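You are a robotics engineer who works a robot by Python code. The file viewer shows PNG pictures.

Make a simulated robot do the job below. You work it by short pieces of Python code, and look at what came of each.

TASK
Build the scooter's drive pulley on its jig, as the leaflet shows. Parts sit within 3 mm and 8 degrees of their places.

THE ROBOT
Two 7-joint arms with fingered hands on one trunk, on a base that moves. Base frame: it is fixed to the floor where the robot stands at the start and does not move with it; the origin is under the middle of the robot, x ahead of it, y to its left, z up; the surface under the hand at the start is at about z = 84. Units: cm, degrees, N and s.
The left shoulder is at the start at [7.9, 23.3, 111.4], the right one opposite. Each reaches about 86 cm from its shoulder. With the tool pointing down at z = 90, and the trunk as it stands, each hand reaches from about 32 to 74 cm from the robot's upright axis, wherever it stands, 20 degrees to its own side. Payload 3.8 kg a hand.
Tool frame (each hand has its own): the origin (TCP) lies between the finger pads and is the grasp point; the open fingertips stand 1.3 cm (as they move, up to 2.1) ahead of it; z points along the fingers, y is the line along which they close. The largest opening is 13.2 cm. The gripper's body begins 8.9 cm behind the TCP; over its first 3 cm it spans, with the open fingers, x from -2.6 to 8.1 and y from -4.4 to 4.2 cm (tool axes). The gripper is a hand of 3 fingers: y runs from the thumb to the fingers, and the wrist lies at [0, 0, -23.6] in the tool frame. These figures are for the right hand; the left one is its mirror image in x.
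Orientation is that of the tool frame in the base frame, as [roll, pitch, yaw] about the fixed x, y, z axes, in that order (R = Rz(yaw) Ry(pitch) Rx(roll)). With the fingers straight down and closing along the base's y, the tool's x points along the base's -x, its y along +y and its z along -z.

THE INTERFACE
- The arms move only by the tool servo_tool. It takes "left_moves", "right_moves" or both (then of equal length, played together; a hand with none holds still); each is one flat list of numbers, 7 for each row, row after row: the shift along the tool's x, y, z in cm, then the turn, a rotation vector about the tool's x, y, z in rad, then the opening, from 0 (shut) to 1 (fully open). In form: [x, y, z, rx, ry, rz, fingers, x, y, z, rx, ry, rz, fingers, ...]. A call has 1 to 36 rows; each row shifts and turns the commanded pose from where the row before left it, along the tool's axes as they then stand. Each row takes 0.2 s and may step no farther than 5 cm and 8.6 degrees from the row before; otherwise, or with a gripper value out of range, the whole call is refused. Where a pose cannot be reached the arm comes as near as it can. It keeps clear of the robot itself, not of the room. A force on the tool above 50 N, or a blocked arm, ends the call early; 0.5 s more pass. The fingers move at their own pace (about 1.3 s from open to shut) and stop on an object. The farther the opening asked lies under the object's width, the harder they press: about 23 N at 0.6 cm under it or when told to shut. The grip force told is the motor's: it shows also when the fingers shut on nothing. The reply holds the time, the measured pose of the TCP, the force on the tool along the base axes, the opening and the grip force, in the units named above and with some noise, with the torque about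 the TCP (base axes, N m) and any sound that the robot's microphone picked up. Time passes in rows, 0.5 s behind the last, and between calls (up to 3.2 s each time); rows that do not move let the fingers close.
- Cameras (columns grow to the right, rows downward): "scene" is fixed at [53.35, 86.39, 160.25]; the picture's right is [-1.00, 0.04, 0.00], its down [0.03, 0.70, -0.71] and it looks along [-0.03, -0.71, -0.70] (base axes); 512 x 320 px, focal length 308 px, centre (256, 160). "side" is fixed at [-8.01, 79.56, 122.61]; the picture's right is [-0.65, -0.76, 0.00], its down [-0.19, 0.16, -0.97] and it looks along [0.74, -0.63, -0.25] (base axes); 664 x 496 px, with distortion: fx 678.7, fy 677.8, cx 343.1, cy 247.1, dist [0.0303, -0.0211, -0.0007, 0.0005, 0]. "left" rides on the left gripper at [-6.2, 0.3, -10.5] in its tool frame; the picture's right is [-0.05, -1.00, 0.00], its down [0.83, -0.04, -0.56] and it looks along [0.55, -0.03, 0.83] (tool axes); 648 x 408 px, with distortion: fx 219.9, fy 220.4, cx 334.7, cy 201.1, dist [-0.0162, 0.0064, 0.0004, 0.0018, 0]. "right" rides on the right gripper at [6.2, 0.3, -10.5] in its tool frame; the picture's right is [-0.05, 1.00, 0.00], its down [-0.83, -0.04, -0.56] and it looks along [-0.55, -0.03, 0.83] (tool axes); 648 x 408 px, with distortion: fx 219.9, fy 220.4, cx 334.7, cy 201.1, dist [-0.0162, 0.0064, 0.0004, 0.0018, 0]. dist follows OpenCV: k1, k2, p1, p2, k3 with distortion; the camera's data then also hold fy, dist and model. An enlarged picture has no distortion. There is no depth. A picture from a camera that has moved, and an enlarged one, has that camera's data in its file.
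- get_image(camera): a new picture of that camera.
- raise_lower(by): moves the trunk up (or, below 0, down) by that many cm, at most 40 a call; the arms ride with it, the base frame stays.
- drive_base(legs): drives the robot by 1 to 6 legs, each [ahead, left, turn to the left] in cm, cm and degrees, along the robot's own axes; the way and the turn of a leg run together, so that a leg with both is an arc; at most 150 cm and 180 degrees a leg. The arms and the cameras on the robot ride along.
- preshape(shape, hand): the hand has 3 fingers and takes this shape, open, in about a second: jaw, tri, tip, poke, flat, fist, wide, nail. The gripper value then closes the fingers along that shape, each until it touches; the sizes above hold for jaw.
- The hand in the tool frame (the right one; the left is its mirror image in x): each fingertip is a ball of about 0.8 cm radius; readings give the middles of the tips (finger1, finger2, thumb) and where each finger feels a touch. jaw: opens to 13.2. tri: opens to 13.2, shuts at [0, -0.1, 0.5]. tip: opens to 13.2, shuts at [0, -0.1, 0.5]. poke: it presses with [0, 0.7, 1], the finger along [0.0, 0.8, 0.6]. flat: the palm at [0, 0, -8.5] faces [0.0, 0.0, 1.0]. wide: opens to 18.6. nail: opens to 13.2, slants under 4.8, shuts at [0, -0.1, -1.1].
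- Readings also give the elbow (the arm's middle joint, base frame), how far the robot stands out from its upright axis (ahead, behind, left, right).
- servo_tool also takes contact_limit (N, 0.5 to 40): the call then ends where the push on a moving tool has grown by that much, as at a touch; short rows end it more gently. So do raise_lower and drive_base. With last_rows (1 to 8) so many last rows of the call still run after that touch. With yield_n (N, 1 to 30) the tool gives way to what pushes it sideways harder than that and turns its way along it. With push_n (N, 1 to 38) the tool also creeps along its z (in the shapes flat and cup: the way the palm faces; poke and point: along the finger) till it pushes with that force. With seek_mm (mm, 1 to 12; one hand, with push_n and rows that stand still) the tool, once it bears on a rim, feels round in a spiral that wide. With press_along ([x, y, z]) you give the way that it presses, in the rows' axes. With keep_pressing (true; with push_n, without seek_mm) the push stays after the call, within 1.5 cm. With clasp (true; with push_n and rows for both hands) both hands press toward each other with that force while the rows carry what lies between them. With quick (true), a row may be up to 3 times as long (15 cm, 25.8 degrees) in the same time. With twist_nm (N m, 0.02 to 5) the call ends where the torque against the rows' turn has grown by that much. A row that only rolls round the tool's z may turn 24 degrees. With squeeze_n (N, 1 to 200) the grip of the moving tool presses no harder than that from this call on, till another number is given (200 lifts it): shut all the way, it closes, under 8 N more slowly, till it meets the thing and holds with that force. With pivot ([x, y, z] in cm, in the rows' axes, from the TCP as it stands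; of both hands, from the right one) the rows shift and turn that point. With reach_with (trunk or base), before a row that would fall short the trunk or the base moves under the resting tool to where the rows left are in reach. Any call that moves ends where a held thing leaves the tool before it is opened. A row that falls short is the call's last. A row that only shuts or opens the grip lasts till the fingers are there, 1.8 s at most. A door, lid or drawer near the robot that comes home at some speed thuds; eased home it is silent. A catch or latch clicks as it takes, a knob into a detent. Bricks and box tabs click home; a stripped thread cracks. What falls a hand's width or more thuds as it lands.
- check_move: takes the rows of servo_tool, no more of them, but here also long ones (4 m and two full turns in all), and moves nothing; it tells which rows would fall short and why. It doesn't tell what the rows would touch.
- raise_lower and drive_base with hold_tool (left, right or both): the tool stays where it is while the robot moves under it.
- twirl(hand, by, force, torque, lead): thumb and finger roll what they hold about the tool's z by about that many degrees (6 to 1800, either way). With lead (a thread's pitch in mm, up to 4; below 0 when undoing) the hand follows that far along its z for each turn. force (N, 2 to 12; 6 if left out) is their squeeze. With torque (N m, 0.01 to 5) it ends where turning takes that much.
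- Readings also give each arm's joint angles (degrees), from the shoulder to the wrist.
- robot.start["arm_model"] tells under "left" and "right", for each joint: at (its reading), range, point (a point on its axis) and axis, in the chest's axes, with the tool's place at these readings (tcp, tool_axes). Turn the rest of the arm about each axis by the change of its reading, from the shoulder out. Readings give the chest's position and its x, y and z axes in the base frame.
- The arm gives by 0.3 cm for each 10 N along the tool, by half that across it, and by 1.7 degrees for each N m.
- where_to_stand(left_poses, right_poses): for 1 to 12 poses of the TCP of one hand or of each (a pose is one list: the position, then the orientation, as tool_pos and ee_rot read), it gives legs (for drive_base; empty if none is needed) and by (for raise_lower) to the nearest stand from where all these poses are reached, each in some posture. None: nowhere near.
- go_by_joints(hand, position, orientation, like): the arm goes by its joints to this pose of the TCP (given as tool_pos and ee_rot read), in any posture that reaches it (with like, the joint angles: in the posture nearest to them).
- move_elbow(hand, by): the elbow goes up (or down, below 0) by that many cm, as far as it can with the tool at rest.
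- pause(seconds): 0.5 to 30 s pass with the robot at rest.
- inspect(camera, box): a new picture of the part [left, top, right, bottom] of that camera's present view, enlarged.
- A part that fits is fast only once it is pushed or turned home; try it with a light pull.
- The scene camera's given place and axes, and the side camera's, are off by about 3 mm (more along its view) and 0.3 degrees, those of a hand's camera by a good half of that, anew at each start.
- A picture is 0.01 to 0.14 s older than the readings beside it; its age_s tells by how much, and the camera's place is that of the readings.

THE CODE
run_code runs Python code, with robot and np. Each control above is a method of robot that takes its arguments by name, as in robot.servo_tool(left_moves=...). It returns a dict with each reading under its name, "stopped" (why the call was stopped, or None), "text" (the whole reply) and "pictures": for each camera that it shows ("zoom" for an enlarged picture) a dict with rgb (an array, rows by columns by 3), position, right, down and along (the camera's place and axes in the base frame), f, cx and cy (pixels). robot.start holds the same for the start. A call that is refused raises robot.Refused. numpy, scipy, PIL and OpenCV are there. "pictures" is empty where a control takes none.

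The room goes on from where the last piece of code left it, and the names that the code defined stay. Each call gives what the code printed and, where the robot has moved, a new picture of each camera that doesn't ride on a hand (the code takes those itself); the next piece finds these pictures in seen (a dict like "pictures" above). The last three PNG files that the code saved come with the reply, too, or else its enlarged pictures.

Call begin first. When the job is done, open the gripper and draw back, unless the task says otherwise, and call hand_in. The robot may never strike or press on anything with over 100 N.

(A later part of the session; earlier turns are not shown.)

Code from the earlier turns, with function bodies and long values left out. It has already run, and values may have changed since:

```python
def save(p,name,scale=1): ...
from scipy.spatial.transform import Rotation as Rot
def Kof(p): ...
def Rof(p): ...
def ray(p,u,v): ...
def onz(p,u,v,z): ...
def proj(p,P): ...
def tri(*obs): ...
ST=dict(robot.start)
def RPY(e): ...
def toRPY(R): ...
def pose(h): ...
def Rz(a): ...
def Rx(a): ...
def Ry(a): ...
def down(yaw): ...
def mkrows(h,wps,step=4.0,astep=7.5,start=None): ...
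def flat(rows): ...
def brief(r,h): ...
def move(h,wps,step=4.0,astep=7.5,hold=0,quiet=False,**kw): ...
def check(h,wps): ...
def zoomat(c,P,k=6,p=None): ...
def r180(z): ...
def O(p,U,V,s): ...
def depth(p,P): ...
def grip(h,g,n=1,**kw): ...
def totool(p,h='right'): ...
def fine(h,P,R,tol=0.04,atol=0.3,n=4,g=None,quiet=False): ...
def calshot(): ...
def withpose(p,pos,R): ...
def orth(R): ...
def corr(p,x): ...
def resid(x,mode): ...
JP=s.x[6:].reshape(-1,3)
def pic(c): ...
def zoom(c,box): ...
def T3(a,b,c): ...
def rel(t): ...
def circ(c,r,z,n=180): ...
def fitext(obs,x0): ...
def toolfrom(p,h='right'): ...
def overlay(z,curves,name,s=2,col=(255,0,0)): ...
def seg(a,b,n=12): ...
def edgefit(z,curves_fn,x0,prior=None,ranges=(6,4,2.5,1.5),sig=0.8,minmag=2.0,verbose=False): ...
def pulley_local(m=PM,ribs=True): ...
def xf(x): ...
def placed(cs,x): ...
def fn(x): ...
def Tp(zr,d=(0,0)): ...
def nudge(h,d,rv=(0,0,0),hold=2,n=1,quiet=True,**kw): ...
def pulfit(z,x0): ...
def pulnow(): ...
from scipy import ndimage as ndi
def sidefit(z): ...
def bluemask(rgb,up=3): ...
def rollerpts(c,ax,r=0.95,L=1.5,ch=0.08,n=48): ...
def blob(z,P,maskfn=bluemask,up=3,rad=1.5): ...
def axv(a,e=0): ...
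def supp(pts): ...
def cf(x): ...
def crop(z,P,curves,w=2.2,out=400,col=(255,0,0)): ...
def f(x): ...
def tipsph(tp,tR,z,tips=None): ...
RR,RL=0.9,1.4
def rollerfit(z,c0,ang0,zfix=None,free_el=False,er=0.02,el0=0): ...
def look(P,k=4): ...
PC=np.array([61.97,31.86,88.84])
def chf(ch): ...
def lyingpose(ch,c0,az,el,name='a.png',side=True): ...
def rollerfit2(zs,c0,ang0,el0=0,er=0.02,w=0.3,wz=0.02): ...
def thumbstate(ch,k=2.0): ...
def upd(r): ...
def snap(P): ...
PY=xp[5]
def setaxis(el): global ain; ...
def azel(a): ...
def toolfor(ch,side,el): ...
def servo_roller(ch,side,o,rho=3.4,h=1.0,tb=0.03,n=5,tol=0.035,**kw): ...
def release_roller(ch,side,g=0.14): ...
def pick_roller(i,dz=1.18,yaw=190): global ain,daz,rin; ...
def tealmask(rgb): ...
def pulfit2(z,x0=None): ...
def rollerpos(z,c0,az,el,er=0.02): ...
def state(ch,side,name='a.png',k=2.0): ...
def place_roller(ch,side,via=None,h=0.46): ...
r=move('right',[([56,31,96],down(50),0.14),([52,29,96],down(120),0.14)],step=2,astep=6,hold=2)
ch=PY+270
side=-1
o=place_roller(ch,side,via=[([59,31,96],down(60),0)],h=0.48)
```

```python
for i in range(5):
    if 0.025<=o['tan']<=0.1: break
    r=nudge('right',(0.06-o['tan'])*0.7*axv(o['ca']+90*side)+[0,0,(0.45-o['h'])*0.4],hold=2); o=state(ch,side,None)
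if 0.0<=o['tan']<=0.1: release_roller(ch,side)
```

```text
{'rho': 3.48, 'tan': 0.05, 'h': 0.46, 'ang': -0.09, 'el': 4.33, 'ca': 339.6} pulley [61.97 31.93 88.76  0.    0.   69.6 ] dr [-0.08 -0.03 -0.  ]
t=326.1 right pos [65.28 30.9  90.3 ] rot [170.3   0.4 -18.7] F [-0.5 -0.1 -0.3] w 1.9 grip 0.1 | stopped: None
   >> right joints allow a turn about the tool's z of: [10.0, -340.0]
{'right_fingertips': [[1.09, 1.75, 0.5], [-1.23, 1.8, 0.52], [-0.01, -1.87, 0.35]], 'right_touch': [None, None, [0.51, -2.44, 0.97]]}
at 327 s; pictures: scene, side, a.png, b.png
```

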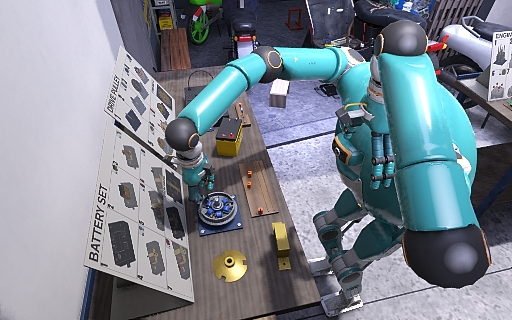

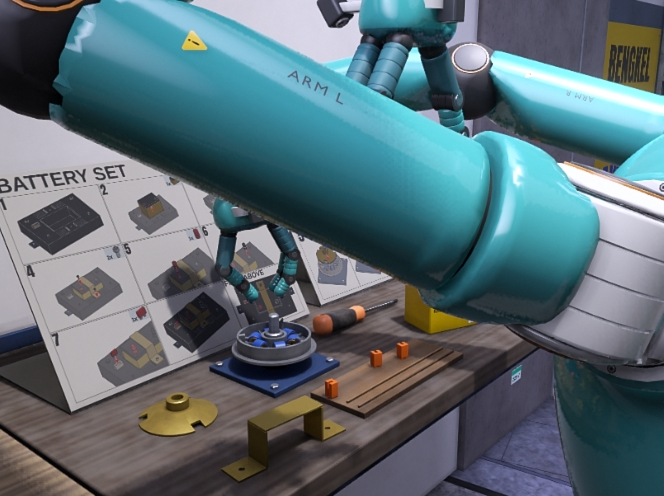

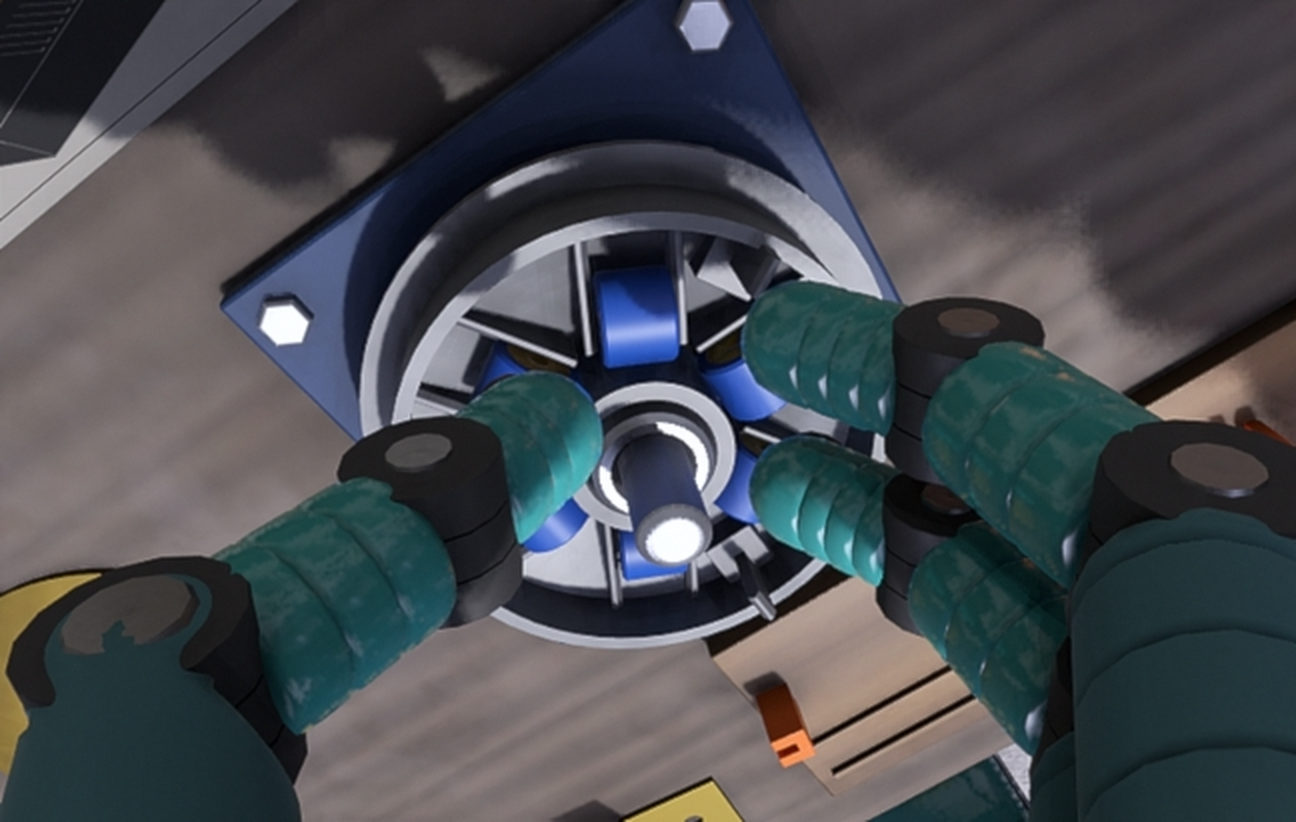

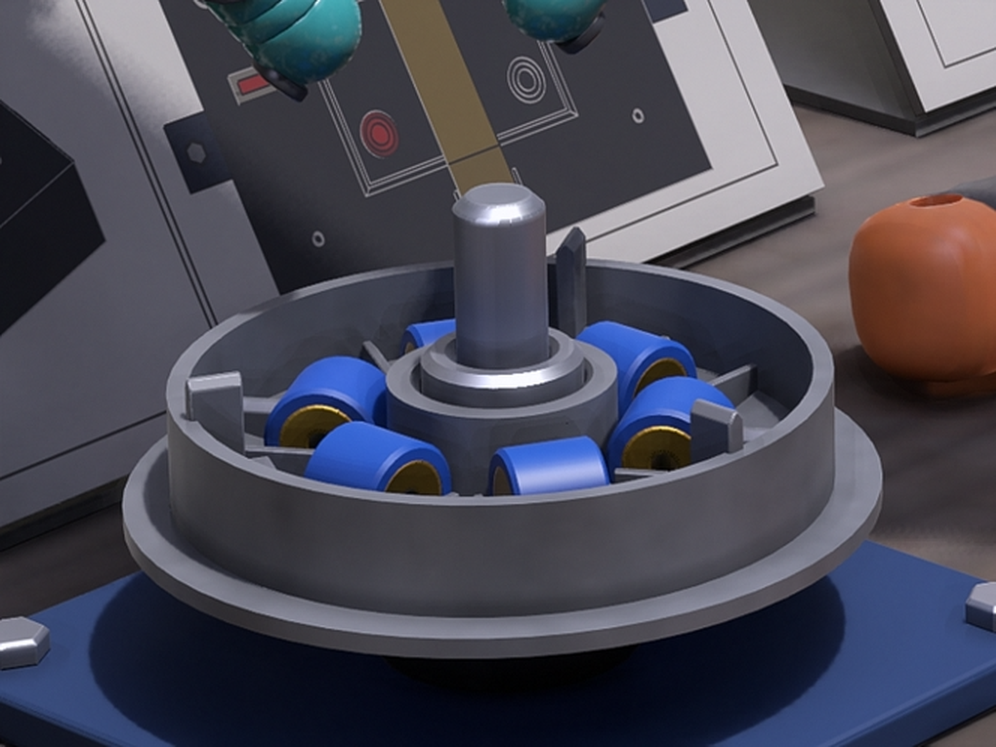

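```python
r=nudge('right',[-1,0,2.5],n=2,hold=0)
r=move('right',[([61,31,97],down(50),0.3),([61,31,97],down(120),0.6),(PC+5*axv(10)+[0,0,7],down(190),1.0)],step=2,astep=6,hold=3); print(r['right_joint angles'])
p=pic('right'); z=zoomat('right',PC,k=2.1,p=p); xp=pulfit2(z,np.r_[PC,0,0,70.7]); print(xp); PY=xp[5]
cs=[]
for k in range(6): 
    a=PY-30+60*k; cs+=rollerpts(xp[:3]+2.6*axv(a)+[0,0,-0.97],axv(a+90),RR,RL)[1:3]
_=overlay(z,cs,'a.png'); zTop=z
check('right',[([58,46,95],down(190)),([58.4,48,86.5],down(190))])
```

```text
t=336.6 right pos [66.71 32.8  95.82] rot [-180.    -0.2 -169.8] F [-0.2  0.1 -0.6] w 13.21 grip 0.1 | stopped: None
   >> right joints allow a turn about the tool's z of: [220.0, -130.0]
[128.2, 22.9, -90.2, 49.4, 110.9, -88.6, -37.8]
[62.   31.84 88.73  0.    0.   70.91]
right hand would fall short: row 3 (row 3: the arm is stretched; short by 6.4 cm and 0.0 degrees; the last pose is in reach with the trunk moved by -10.0 cm; with reach_with the robot looks for a place from which the rows are in reach)
right fingertips at the last pose, as now bent (base frame): [[56.1, 55.0, 85.9], [58.4, 55.4, 85.9], [59.8, 40.5, 86.0]]
at 337 s; pictures: scene, side, a.png
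```

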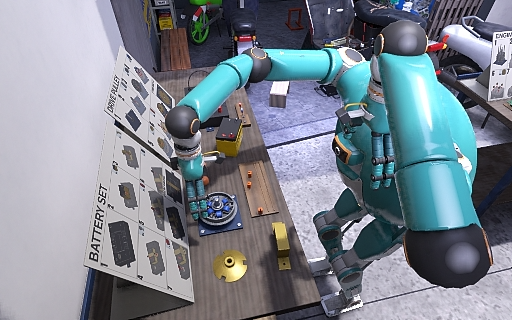

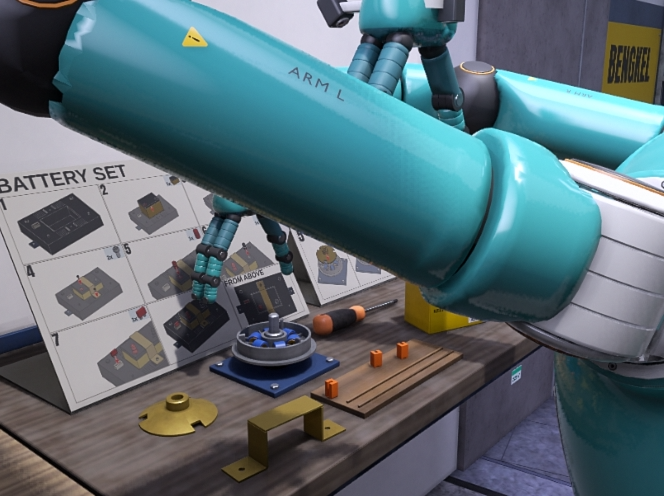

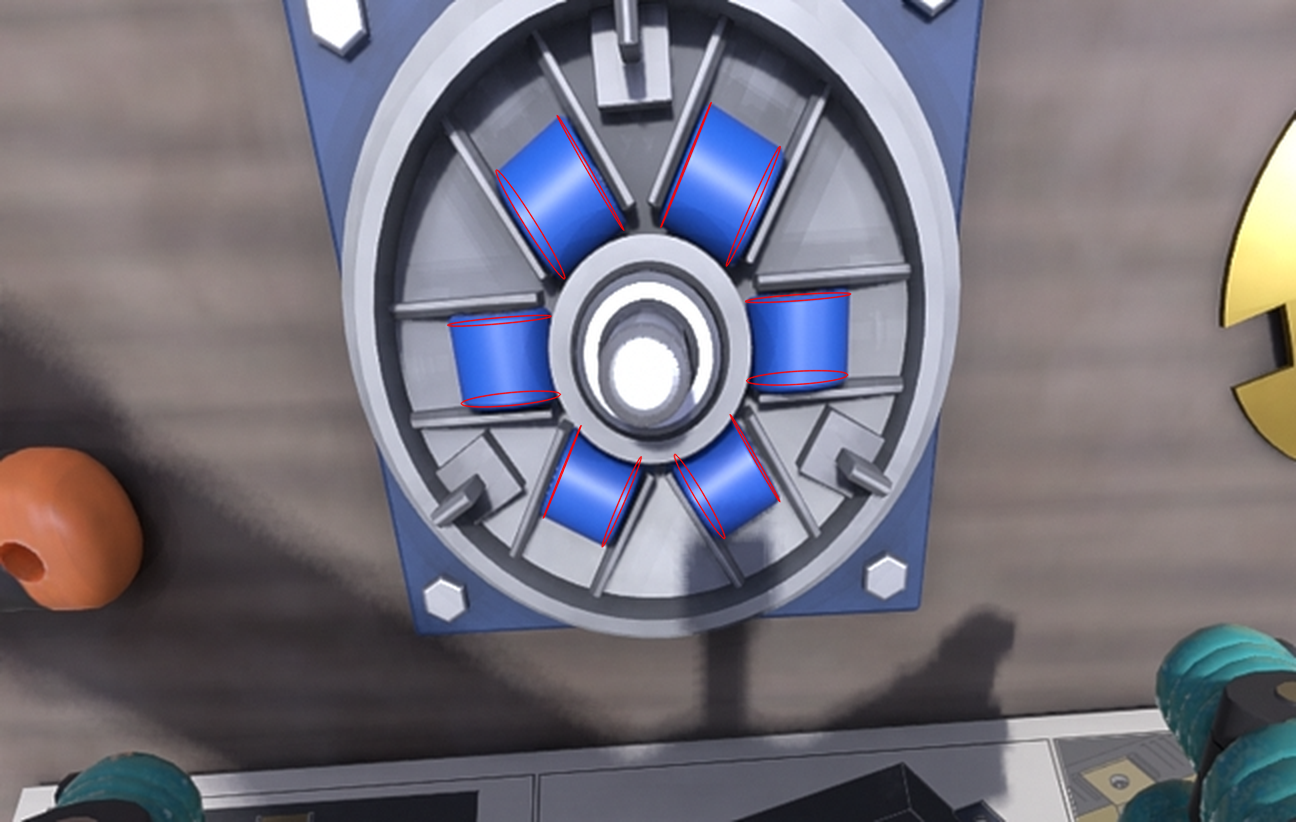

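```python
zPs=zoomat('side',[58.4,47.9,85.2],k=6); save(zPs,'c.png',1.5)
zPc=zoomat('scene',[58.4,47.9,85.2],k=6)
r=move('right',[([55,32,98],down(190),1.0)],step=2.5,quiet=True)
r=upd(robot.drive_base(legs=[[2,11,0]])); print(r['robot x, y, heading'],r['stopped'])
r=move('right',[([60,47.5,95],down(190),1.0)],step=2,hold=3)
p=pic('right'); zL1=zoomat('right',[58.4,47.9,85],k=2.5,p=p); save(zL1,'a.png',2)
r=move('right',[([57,46,94],down(260),1.0)],step=2,hold=3)
p=pic('right'); zL2=zoomat('right',[58.4,47.9,85],k=2.5,p=p); save(zL2,'b.png',2)
```

```text
[9.44, 29.67, 10.0] None
t=341.6 right pos [60.03 47.44 95.1 ] rot [ 180.    -0.2 -169.9] F [0.1 0.2 0.3] w 13.21 grip 0.1 | stopped: None
   >> right joints allow a turn about the tool's z of: [210.0, -150.0]
t=344.5 right pos [56.96 45.9  94.01] rot [-179.5    0.2 -100.1] F [-0.4  0.2 -0.4] w 13.21 grip 0.0 | stopped: None
   >> right joints allow a turn about the tool's z of: [280.0, -80.0]
at 345 s; pictures: scene, side, c.png, a.png, b.png
```

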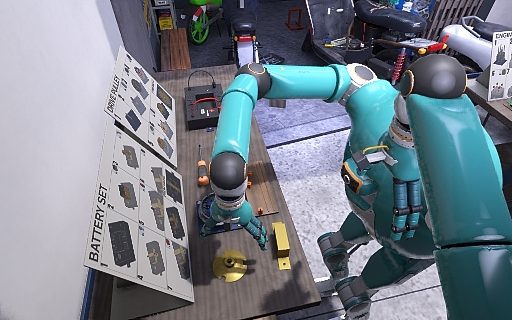

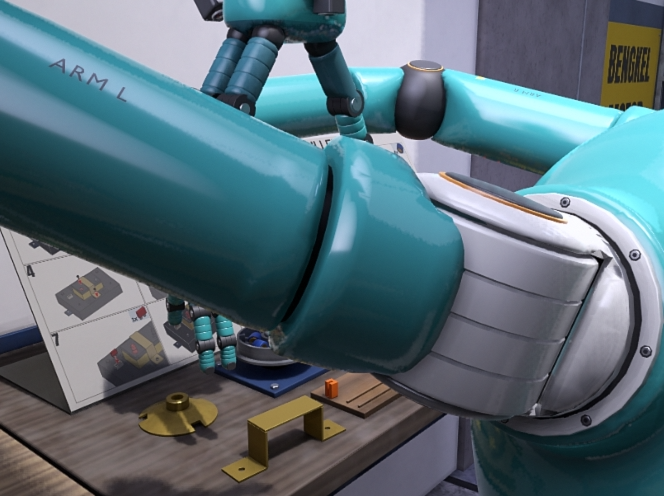

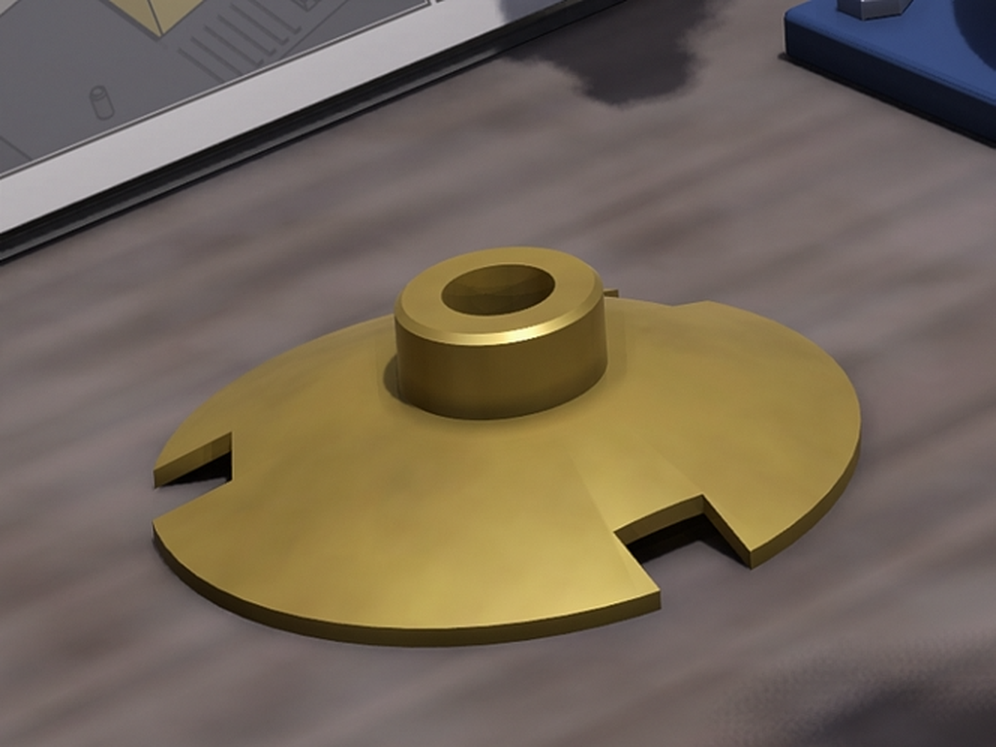

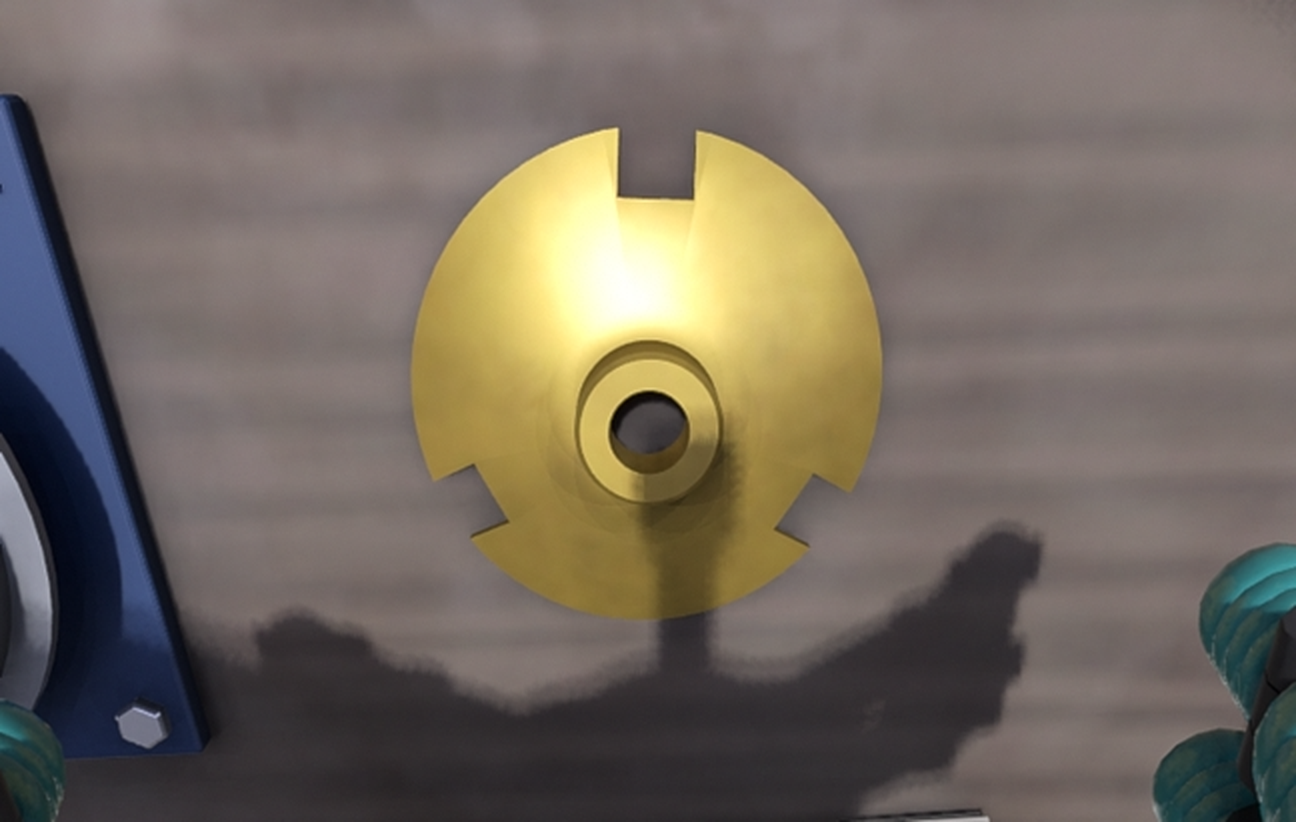

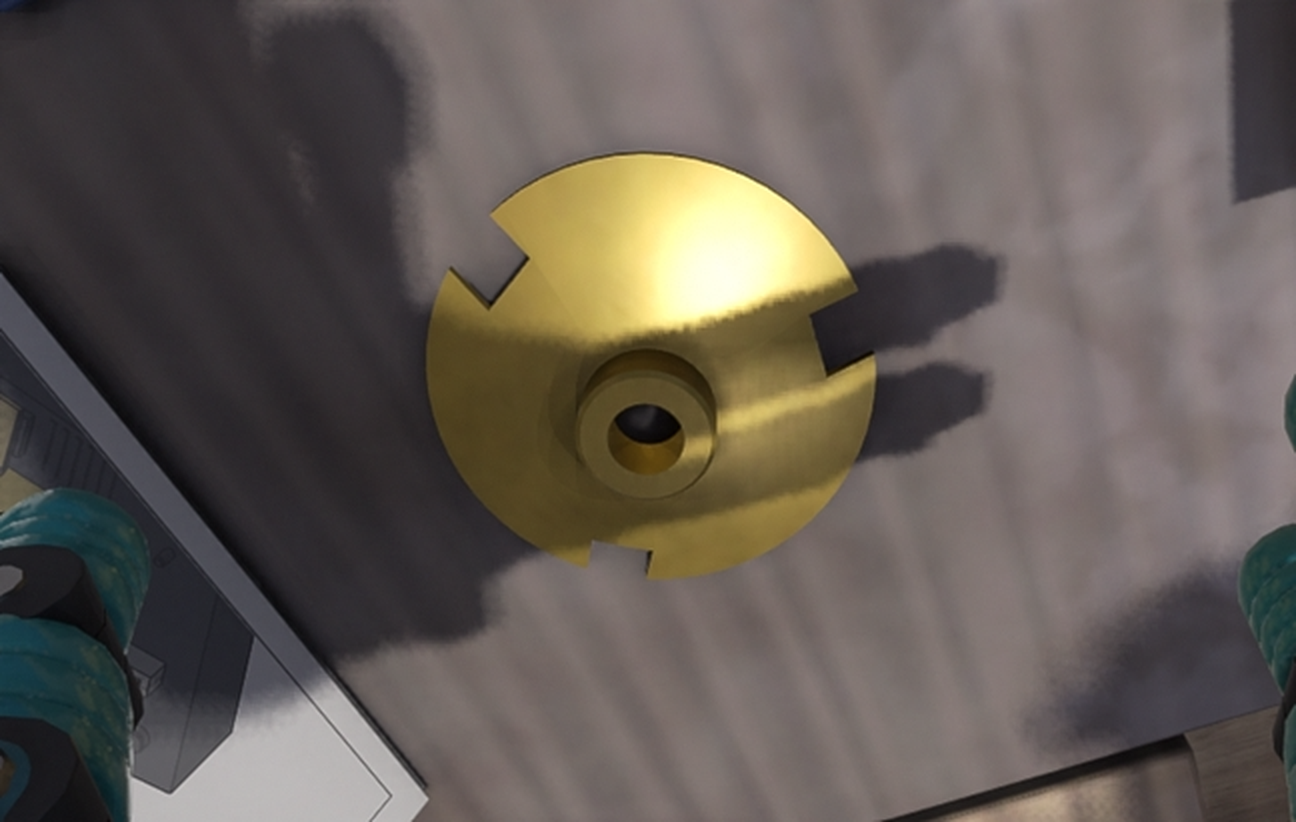

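```python
def T3(a,b,c): return tri(O(zL1,*a,2),O(zL2,*b,2),O(zPs,*c,1.5))
hub=T3((649,433),(646,439),(498,289)); print('hub top',hub); H=hub[0]
print('front notch out R',rel(T3((618,128),(857,291),(753,551))),'| out L',rel(T3((697,131),(875,351),(660,592))))
print('front notch in R',rel(T3((616,198),(810,315),(703,496))),'| in L',rel(T3((695,200),(826,376),(614,534))))
print('back-left notch out a',rel(T3((850,492),(647,579),(152,521))),'| b',rel(T3((808,548),(589,567),(154,472))))
print('back-left notch in a',rel(T3((813,474),(651,550),(232,480))),'| b',rel(T3((777,529),(592,541),(231,433))))
print('bottom edge',onz(zPs,660/1.5,608/1.5,83.8),onz(zPs,660/1.5,592/1.5,84.0))
s=depth(zPs,H)/zPs['f']/1.5; print('hub OD',209*s,'bore',113*s,'R',708*s/2,'hub side height',(419-344)*s/np.cos(np.radians(26)),'chamfer',10*s)
```

```text
hub top (array([58.39, 47.83, 86.35]), [0.02, 0.03, 0.03])
front notch out R r=4.44 ang=-165.9 z=84.09 res=[0.03, 0.06, 0.06] | out L r=4.44 ang=177.0 z=84.05 res=[0.04, 0.02, 0.02]
front notch in R r=3.47 ang=-163.8 z=84.49 res=[0.0, 0.04, 0.04] | in L r=3.46 ang=174.5 z=84.46 res=[0.04, 0.04, 0.05]
back-left notch out a r=4.44 ang=74.2 z=84.10 res=[0.02, 0.04, 0.02] | b r=4.42 ang=56.9 z=84.08 res=[0.02, 0.02, 0.02]
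back-left notch in a r=3.46 ang=75.7 z=84.49 res=[0.03, 0.04, 0.03] | b r=3.49 ang=55.0 z=84.50 res=[0.05, 0.05, 0.05]
bottom edge [54.03 48.02 83.8 ] [54.05 47.99 84.  ]
hub OD 2.665771637452291 bore 1.4413023685746837 R 4.515230428986177 hub side height 1.064333503598017 chamfer 0.12754888217475077
at 345 s; pictures: none, as the robot has not moved
```

```python
def plate_local(full=True):
    cs=[circ([0,0],0.715,0,30),circ([0,0],1.19,0,36)]
    for k in range(3):
        Q=Rz(120*k); a=np.radians(np.linspace(11,109,30)); cs.append(np.c_[4.44*np.cos(a),4.44*np.sin(a),np.full(30,-2.27)]@Q.T)
        for s in(-1,1): cs.append(seg([3.5,s*0.66,-1.89],[4.3,s*0.66,-2.23],6)@Q.T)
        cs.append(seg([3.41,-0.55,-1.86],[3.41,0.55,-1.86],6)@Q.T)
    return cs
def platefit(z,x0,tilt=False,rng=(5,3,2,1.5),wz=3):
    x0=np.array(x0,float)
    if tilt: return edgefit(z,lambda x:placed(plate_local(),x),x0,ranges=rng)
    y=edgefit(z,lambda y:placed(plate_local(),np.r_[y[:3],x0[3:5],y[3]]),np.r_[x0[:3],x0[5]],prior=lambda y:np.array([(y[2]-x0[2])*wz]),ranges=rng)
    return np.r_[y[:3],x0[3:5],y[3]]
XL=np.array([58.39,47.83,86.35,0,0,65.4]); print(platefit(zL1,XL,True),platefit(zL2,XL,True))
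Rg=Rot.from_rotvec(np.radians(2.0)*axv(10)).as_matrix()@down(190)
hin=np.array([0,0.15,0.47])
r=move('right',[([58.4,47.7,93],Rg,0.27),(XL[:3]+[0,0,2.2]-Rg@hin,Rg,0.27)],step=2,hold=3)
z,tp,tR=look(XL[:3],k=1.8); x=platefit(z,XL); print(x,'hub in tool',tR.T@(x[:3]-tp))
r=nudge('right',x[:3]+[0,0,0.25]-tR@hin-tp,n=5,hold=2,contact_limit=2.5,quiet=False)
z,tp,tR=look(XL[:3],k=1.8); x=platefit(z,XL); print(x,'hub in tool',tR.T@(x[:3]-tp),r['right_fingertips'],r.get('right_touch'))
_=overlay(z,placed(plate_local(),x),'a.png')
z1=zoomat('side',XL[:3],k=6); save(z1,'b.png',1.5)
```

```text
[58.37 47.83 86.36 -0.08 -0.01 65.34] [58.44 47.83 86.36  0.02 -0.23 65.45]
t=347.6 right pos [58.63 47.78 88.94] rot [ 177.8   -0.1 -170.1] F [0.6 0.2 0.7] w 3.49 grip 0.0 | stopped: None
   >> right joints allow a turn about the tool's z of: [210.0, -150.0]
[58.47 47.85 86.23  0.    0.   65.54] hub in tool [ 0.1  -0.08  2.56]
t=349.2 right pos [58.35 47.69 87.22] rot [ 177.9   -0.1 -170.1] F [0.6 0.3 0.5] w 3.49 grip 0.0 | stopped: None
   >> right joints allow a turn about the tool's z of: [210.0, -150.0]
[58.3  47.89 86.45  0.    0.   65.43] hub in tool [-0.09  0.24  0.82] [[1.17, 2.59, 0.56], [-1.2, 2.57, 0.56], [0.03, -2.66, 0.39]] None
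at 349 s; pictures: scene, side, a.png, b.png
```

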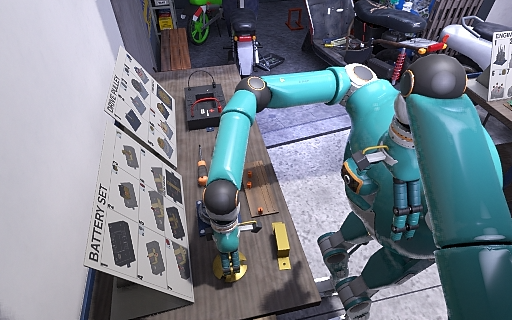

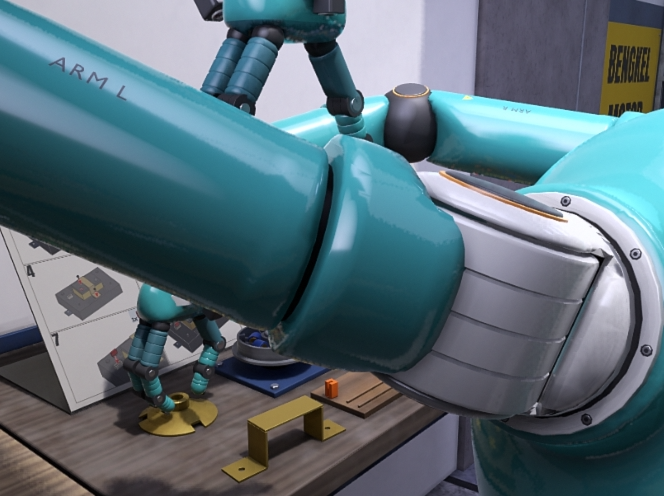

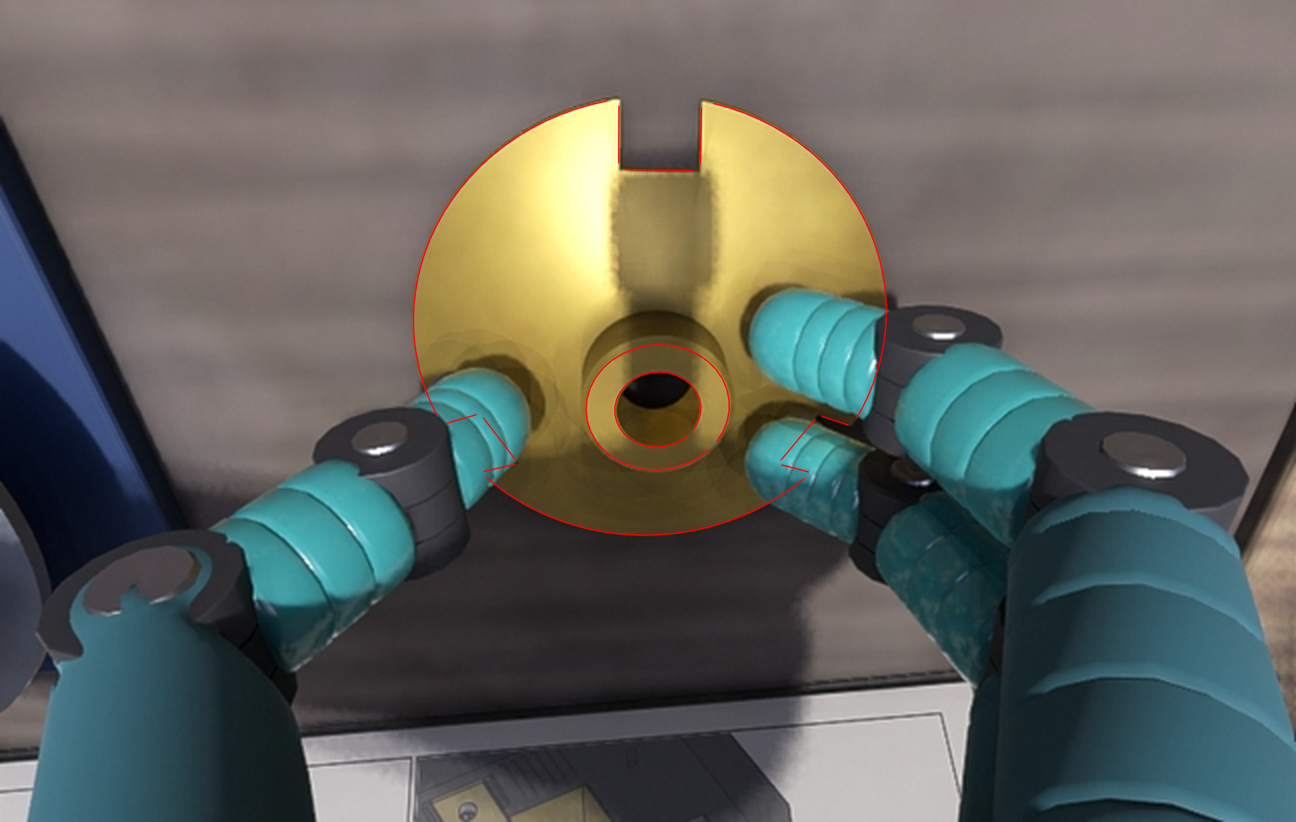

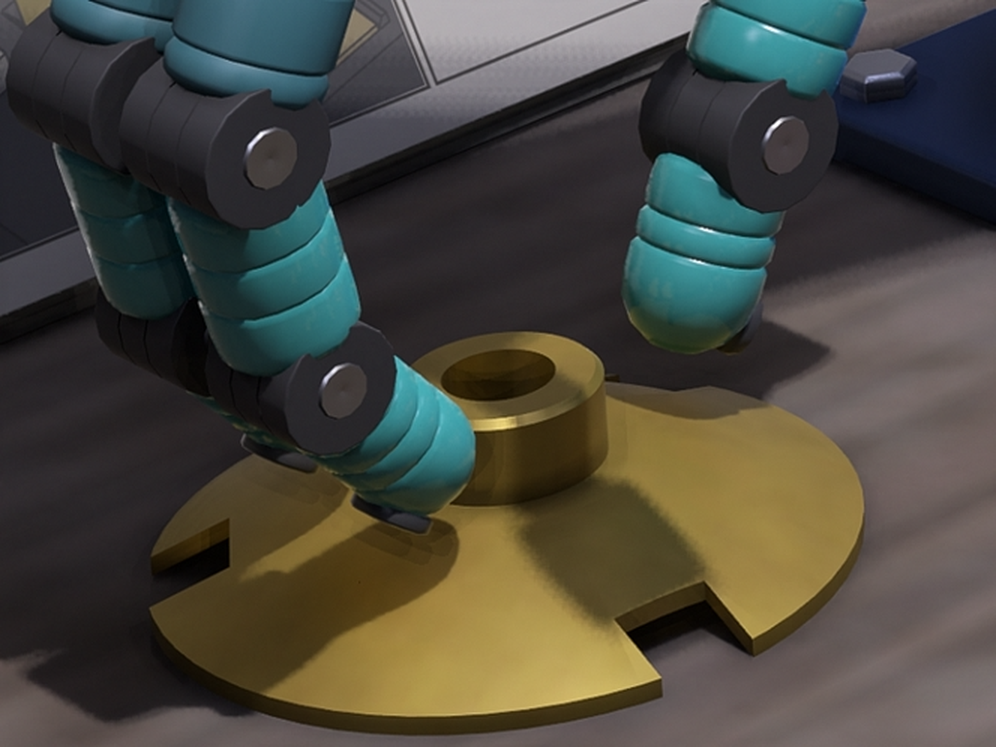

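```python
hin=np.array([0,0.15,0.42])
for i in range(3):
    q=tR.T@(x[:3]-tp)
    if np.all(np.abs(q-hin)<[0.08,0.1,0.07]): break
    r=nudge('right',tR@(q-hin)*(1 if i==0 else 0.7),n=2,hold=2,contact_limit=2.5)
    z,tp,tR=look(XL[:3],k=1.8); x=platefit(z,XL); print('hub in tool',tR.T@(x[:3]-tp),r.get('right_touch'))
r=grip('right',0,n=4,squeeze_n=6); print(r['right_mean force'])
r=grip('right',0,n=2,squeeze_n=13); print(r['right_mean force'])
z,tp,tR=look(XL[:3],k=1.8); x=platefit(z,XL,True); print(x,'hub in tool',tR.T@(x[:3]-tp))
_=overlay(z,placed(plate_local(),x),'a.png')
z1=zoomat('side',XL[:3],k=6); save(z1,'b.png',1.5)
```

```text
hub in tool [-0.07  0.06  0.39] None
t=352.0 right pos [58.5  47.74 86.83] rot [ 177.8   -0.2 -170.2] F [-0.6  0.1 -0.4] w 1.75 grip 6.2 | stopped: None
   >> right joints allow a turn about the tool's z of: [210.0, -150.0]
{'right_fingertips': [[1.19, 1.62, 0.49], [-1.21, 1.61, 0.5], [0.02, -1.88, 0.47]], 'right_touch': [[0.81, 1.06, 0.62], [-0.85, 1.16, 0.54], [-0.16, -1.18, 0.39]]}
[0.01, -0.15, 0.22]
t=352.7 right pos [58.51 47.75 86.82] rot [ 177.9   -0.1 -170. ] F [0.2 0.4 0. ] w 1.69 grip 12.7 | stopped: None
   >> right joints allow a turn about the tool's z of: [210.0, -150.0]
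{'right_fingertips': [[1.2, 1.46, 0.54], [-1.21, 1.61, 0.5], [0.02, -1.81, 0.4]], 'right_touch': [[0.8, 1.13, 0.5], [-0.86, 1.09, 0.5], [-0.11, -1.19, 0.55]]}
[-0.06, -0.2, 0.29]
[58.48 47.9  86.4  -0.06 -0.   65.71] hub in tool [-0.09  0.07  0.4 ]
at 353 s; pictures: scene, side, a.png, b.png
```

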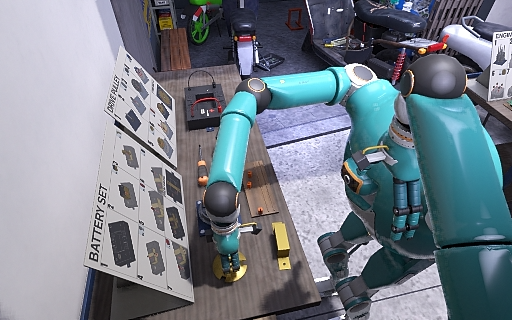

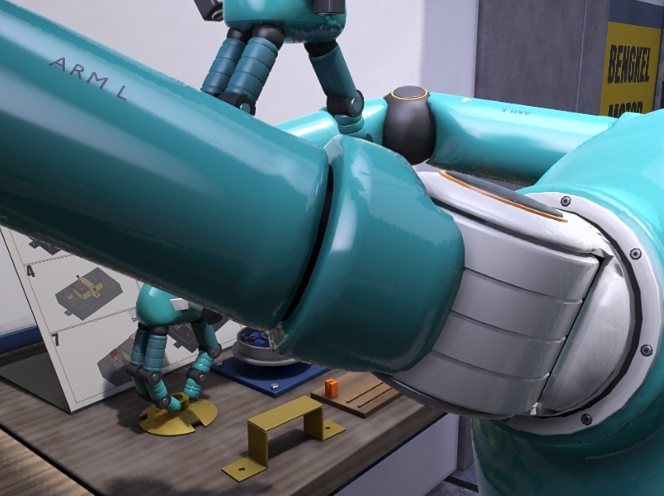

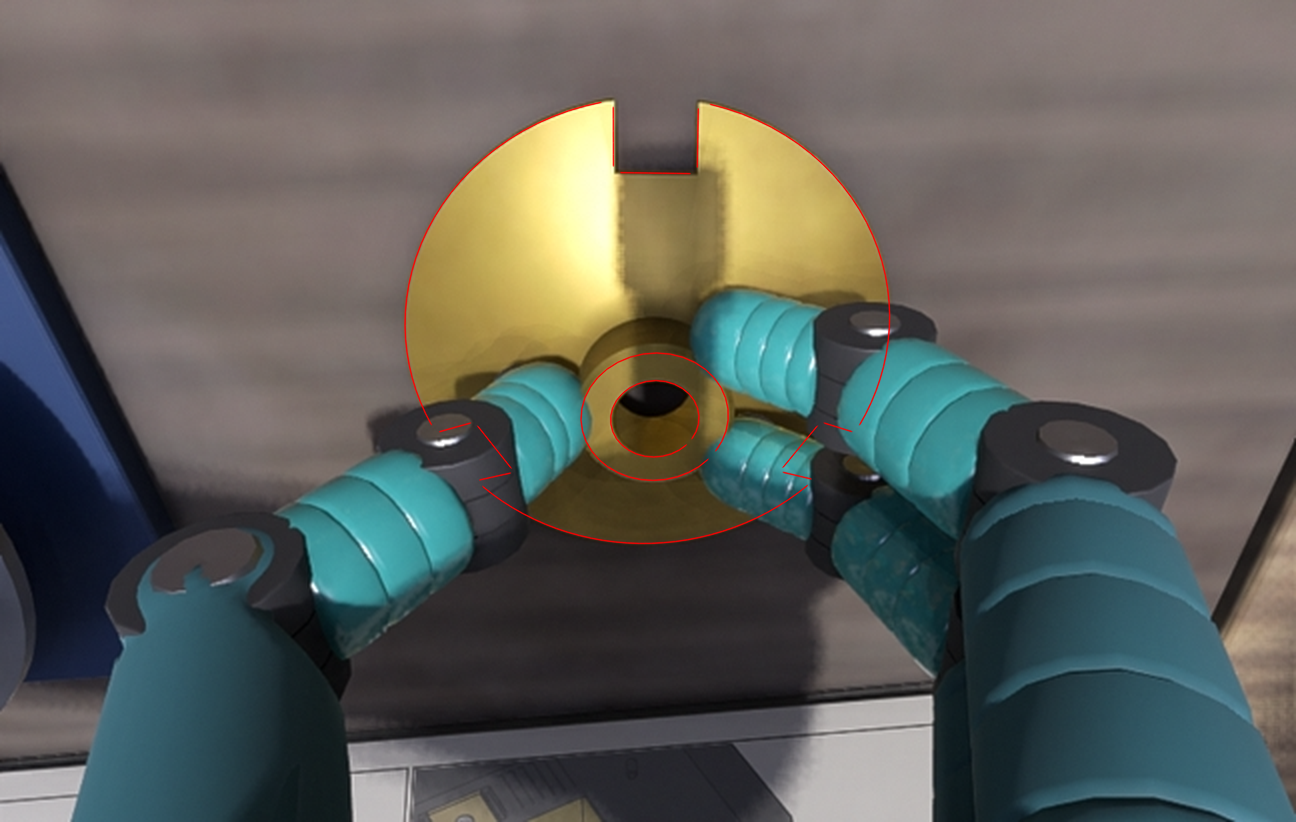

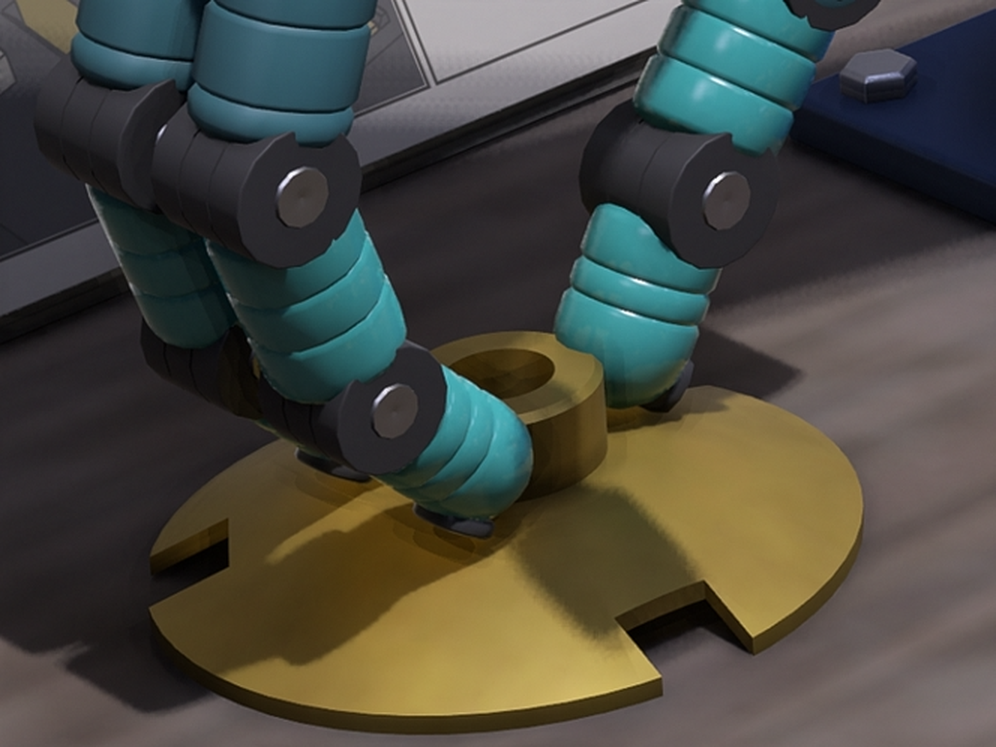

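```python
Lin=(tR.T@(x[:3]-tp),tR.T@xf(x)[0])
def platenow(k=1.8,name=None):
    global Lin
    p=pic('right'); tp,tR=toolfrom(p); c=tp+tR@Lin[0]; Q=tR@Lin[1]; n=Q[:,2]
    x0=np.r_[c,np.degrees(-n[1]),np.degrees(n[0]),np.degrees(np.arctan2(Q[1,0],Q[0,0]))]
    z=zoomat('right',c-[0,0,1.5],k=k,p=p); x=platefit(z,x0,True,rng=(4,3,2,1.5)); Lin=(tR.T@(x[:3]-tp),tR.T@xf(x)[0])
    print('plate',x,'in tool',Lin[0],Lin[1][:,2])
    if name: overlay(z,placed(plate_local(),x),name)
    return x,z,tp,tR
r=nudge('right',[0,0,1.5],n=5,hold=4,quiet=False); print(r['right_mean force'],r['right_touch'])
x,z,tp,tR=platenow(name='a.png')
r=upd(robot.pause(seconds=2)); x,z,tp,tR=platenow()
z1=zoomat('side',XL[:3],k=6); save(z1,'b.png',1.5)
```

```text
t=354.6 right pos [58.44 47.74 88.34] rot [ 177.9   -0.1 -170. ] F [ 0.4 -0.6 -1.8] w 1.74 grip 13.0 | stopped: None
   >> right joints allow a turn about the tool's z of: [210.0, -150.0]
[0.21, -0.27, -1.41] [[0.71, 1.18, 0.43], [-0.75, 1.17, 0.5], [-0.07, -1.07, 0.41]]
plate [58.49 47.85 87.81 -0.38  0.13 65.53] in tool [-0.09  0.09  0.38] [ 0.    0.04 -1.  ]
plate [58.49 47.85 87.8  -0.39  0.14 65.5 ] in tool [-0.09  0.09  0.39] [ 0.    0.04 -1.  ]
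at 357 s; pictures: scene, side, a.png, b.png
```

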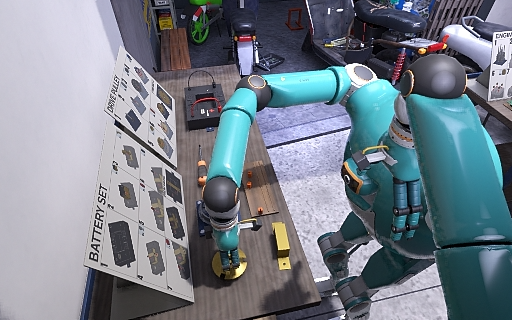

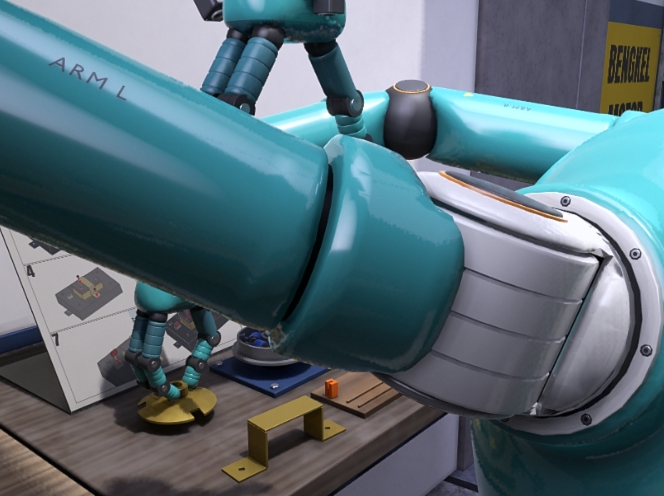

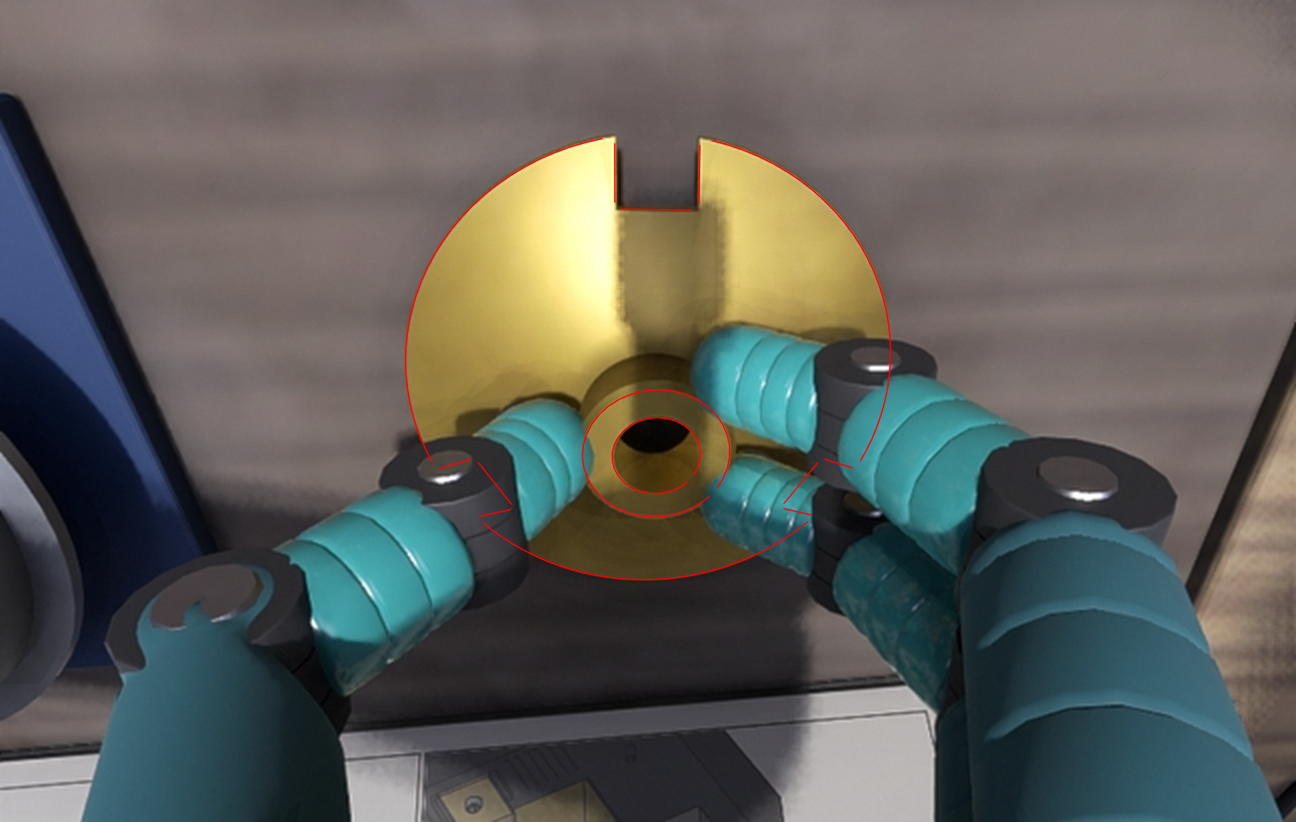

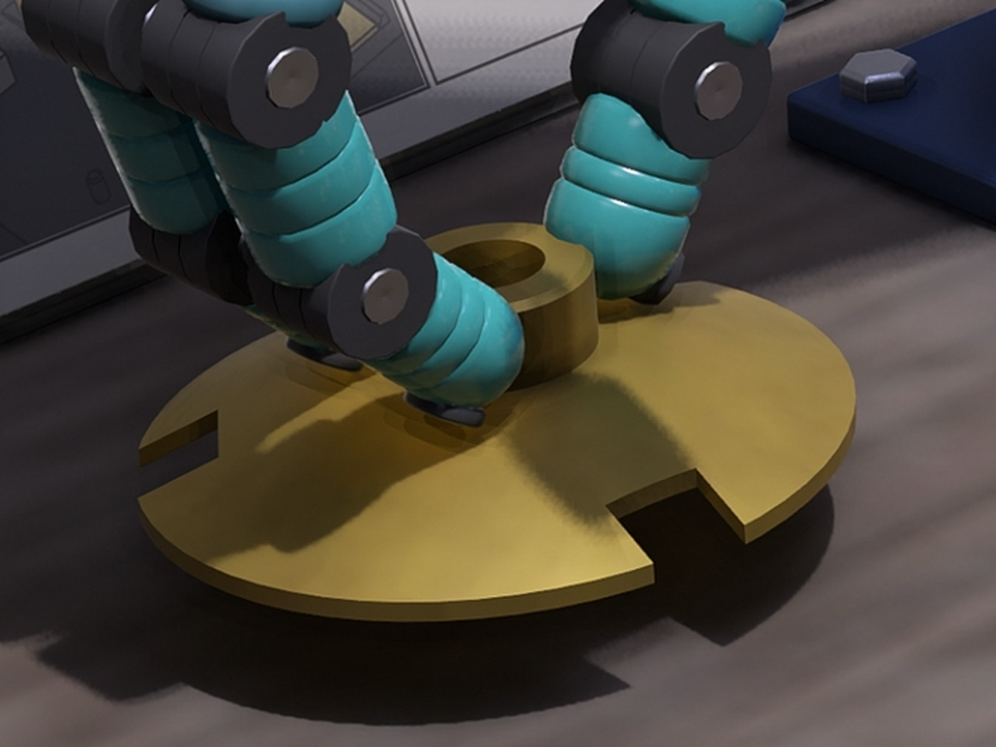

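```python
r=nudge('right',[0,0,10],n=8,hold=1)
r=upd(robot.drive_base(legs=[[-2,-11,0]])); print(r['robot x, y, heading'],r['stopped'])
x,z,tp,tR=platenow()
def tealmask(rgb):
    f=rgb.astype(float); m=(f[...,1]>1.25*f[...,0]+4)&(f[...,1]>0.78*f[...,2]); m|=(f[...,0]>1.45*f[...,2]+4)
    return ndi.binary_dilation(m,iterations=4)
Rl=Rz(PY)@Lin[1].T
def Tl(h): return np.r_[PC[:2],PC[2]+h]-Rl@Lin[0]
r=move('right',[(Tl(9),Rl,0),(Tl(5.2),Rl,0)],step=1.5,astep=3,hold=3)
def platestate(name='a.png',k=1.7):
    x,z,tp,tR=platenow(k=k); xp=pulfit2(z)
    d=x[:3]-xp[:3]; print('  pulley',xp,'offset',d,'dyaw',round(x[5]-xp[5],2))
    zz=dict(z); zz['rgb']=(255*(z['rgb']/255.)**0.75).astype(np.uint8)
    if name: overlay(zz,placed(plate_local(),x)+placed(pulley_local(ribs=False)[:2],xp)+[JP[i:i+1]+(xp[:3]-PC) for i in range(4)],name)
    return d,x,xp
d,x,xp=platestate()
z1=zoomat('side',PC+[0,0,2],k=6); save(z1,'b.png',1.5)
z2=zoomat('scene',PC+[0,0,2],k=6); save(z2,'c.png',2)
```

```text
[9.13, 18.17, 10.1] None
plate [58.41 36.84 97.85 -0.18  0.16 65.64] in tool [-0.09  0.08  0.39] [ 0.    0.04 -1.  ]
t=362.9 right pos [62.04 31.88 94.29] rot [ 177.8   -0.1 -164.7] F [-0.2 -0.8 -1.5] w 1.74 grip 12.9 | stopped: None
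   >> right joints allow a turn about the tool's z of: [220.0, -140.0]
plate [62.11 32.04 93.89 -0.27  0.09 70.96] in tool [-0.09  0.08  0.39] [ 0.    0.04 -1.  ]
  pulley [62.09 31.89 88.95  0.    0.   71.28] offset [0.02 0.15 4.94] dyaw -0.31
at 363 s; pictures: scene, side, a.png, b.png, c.png
```

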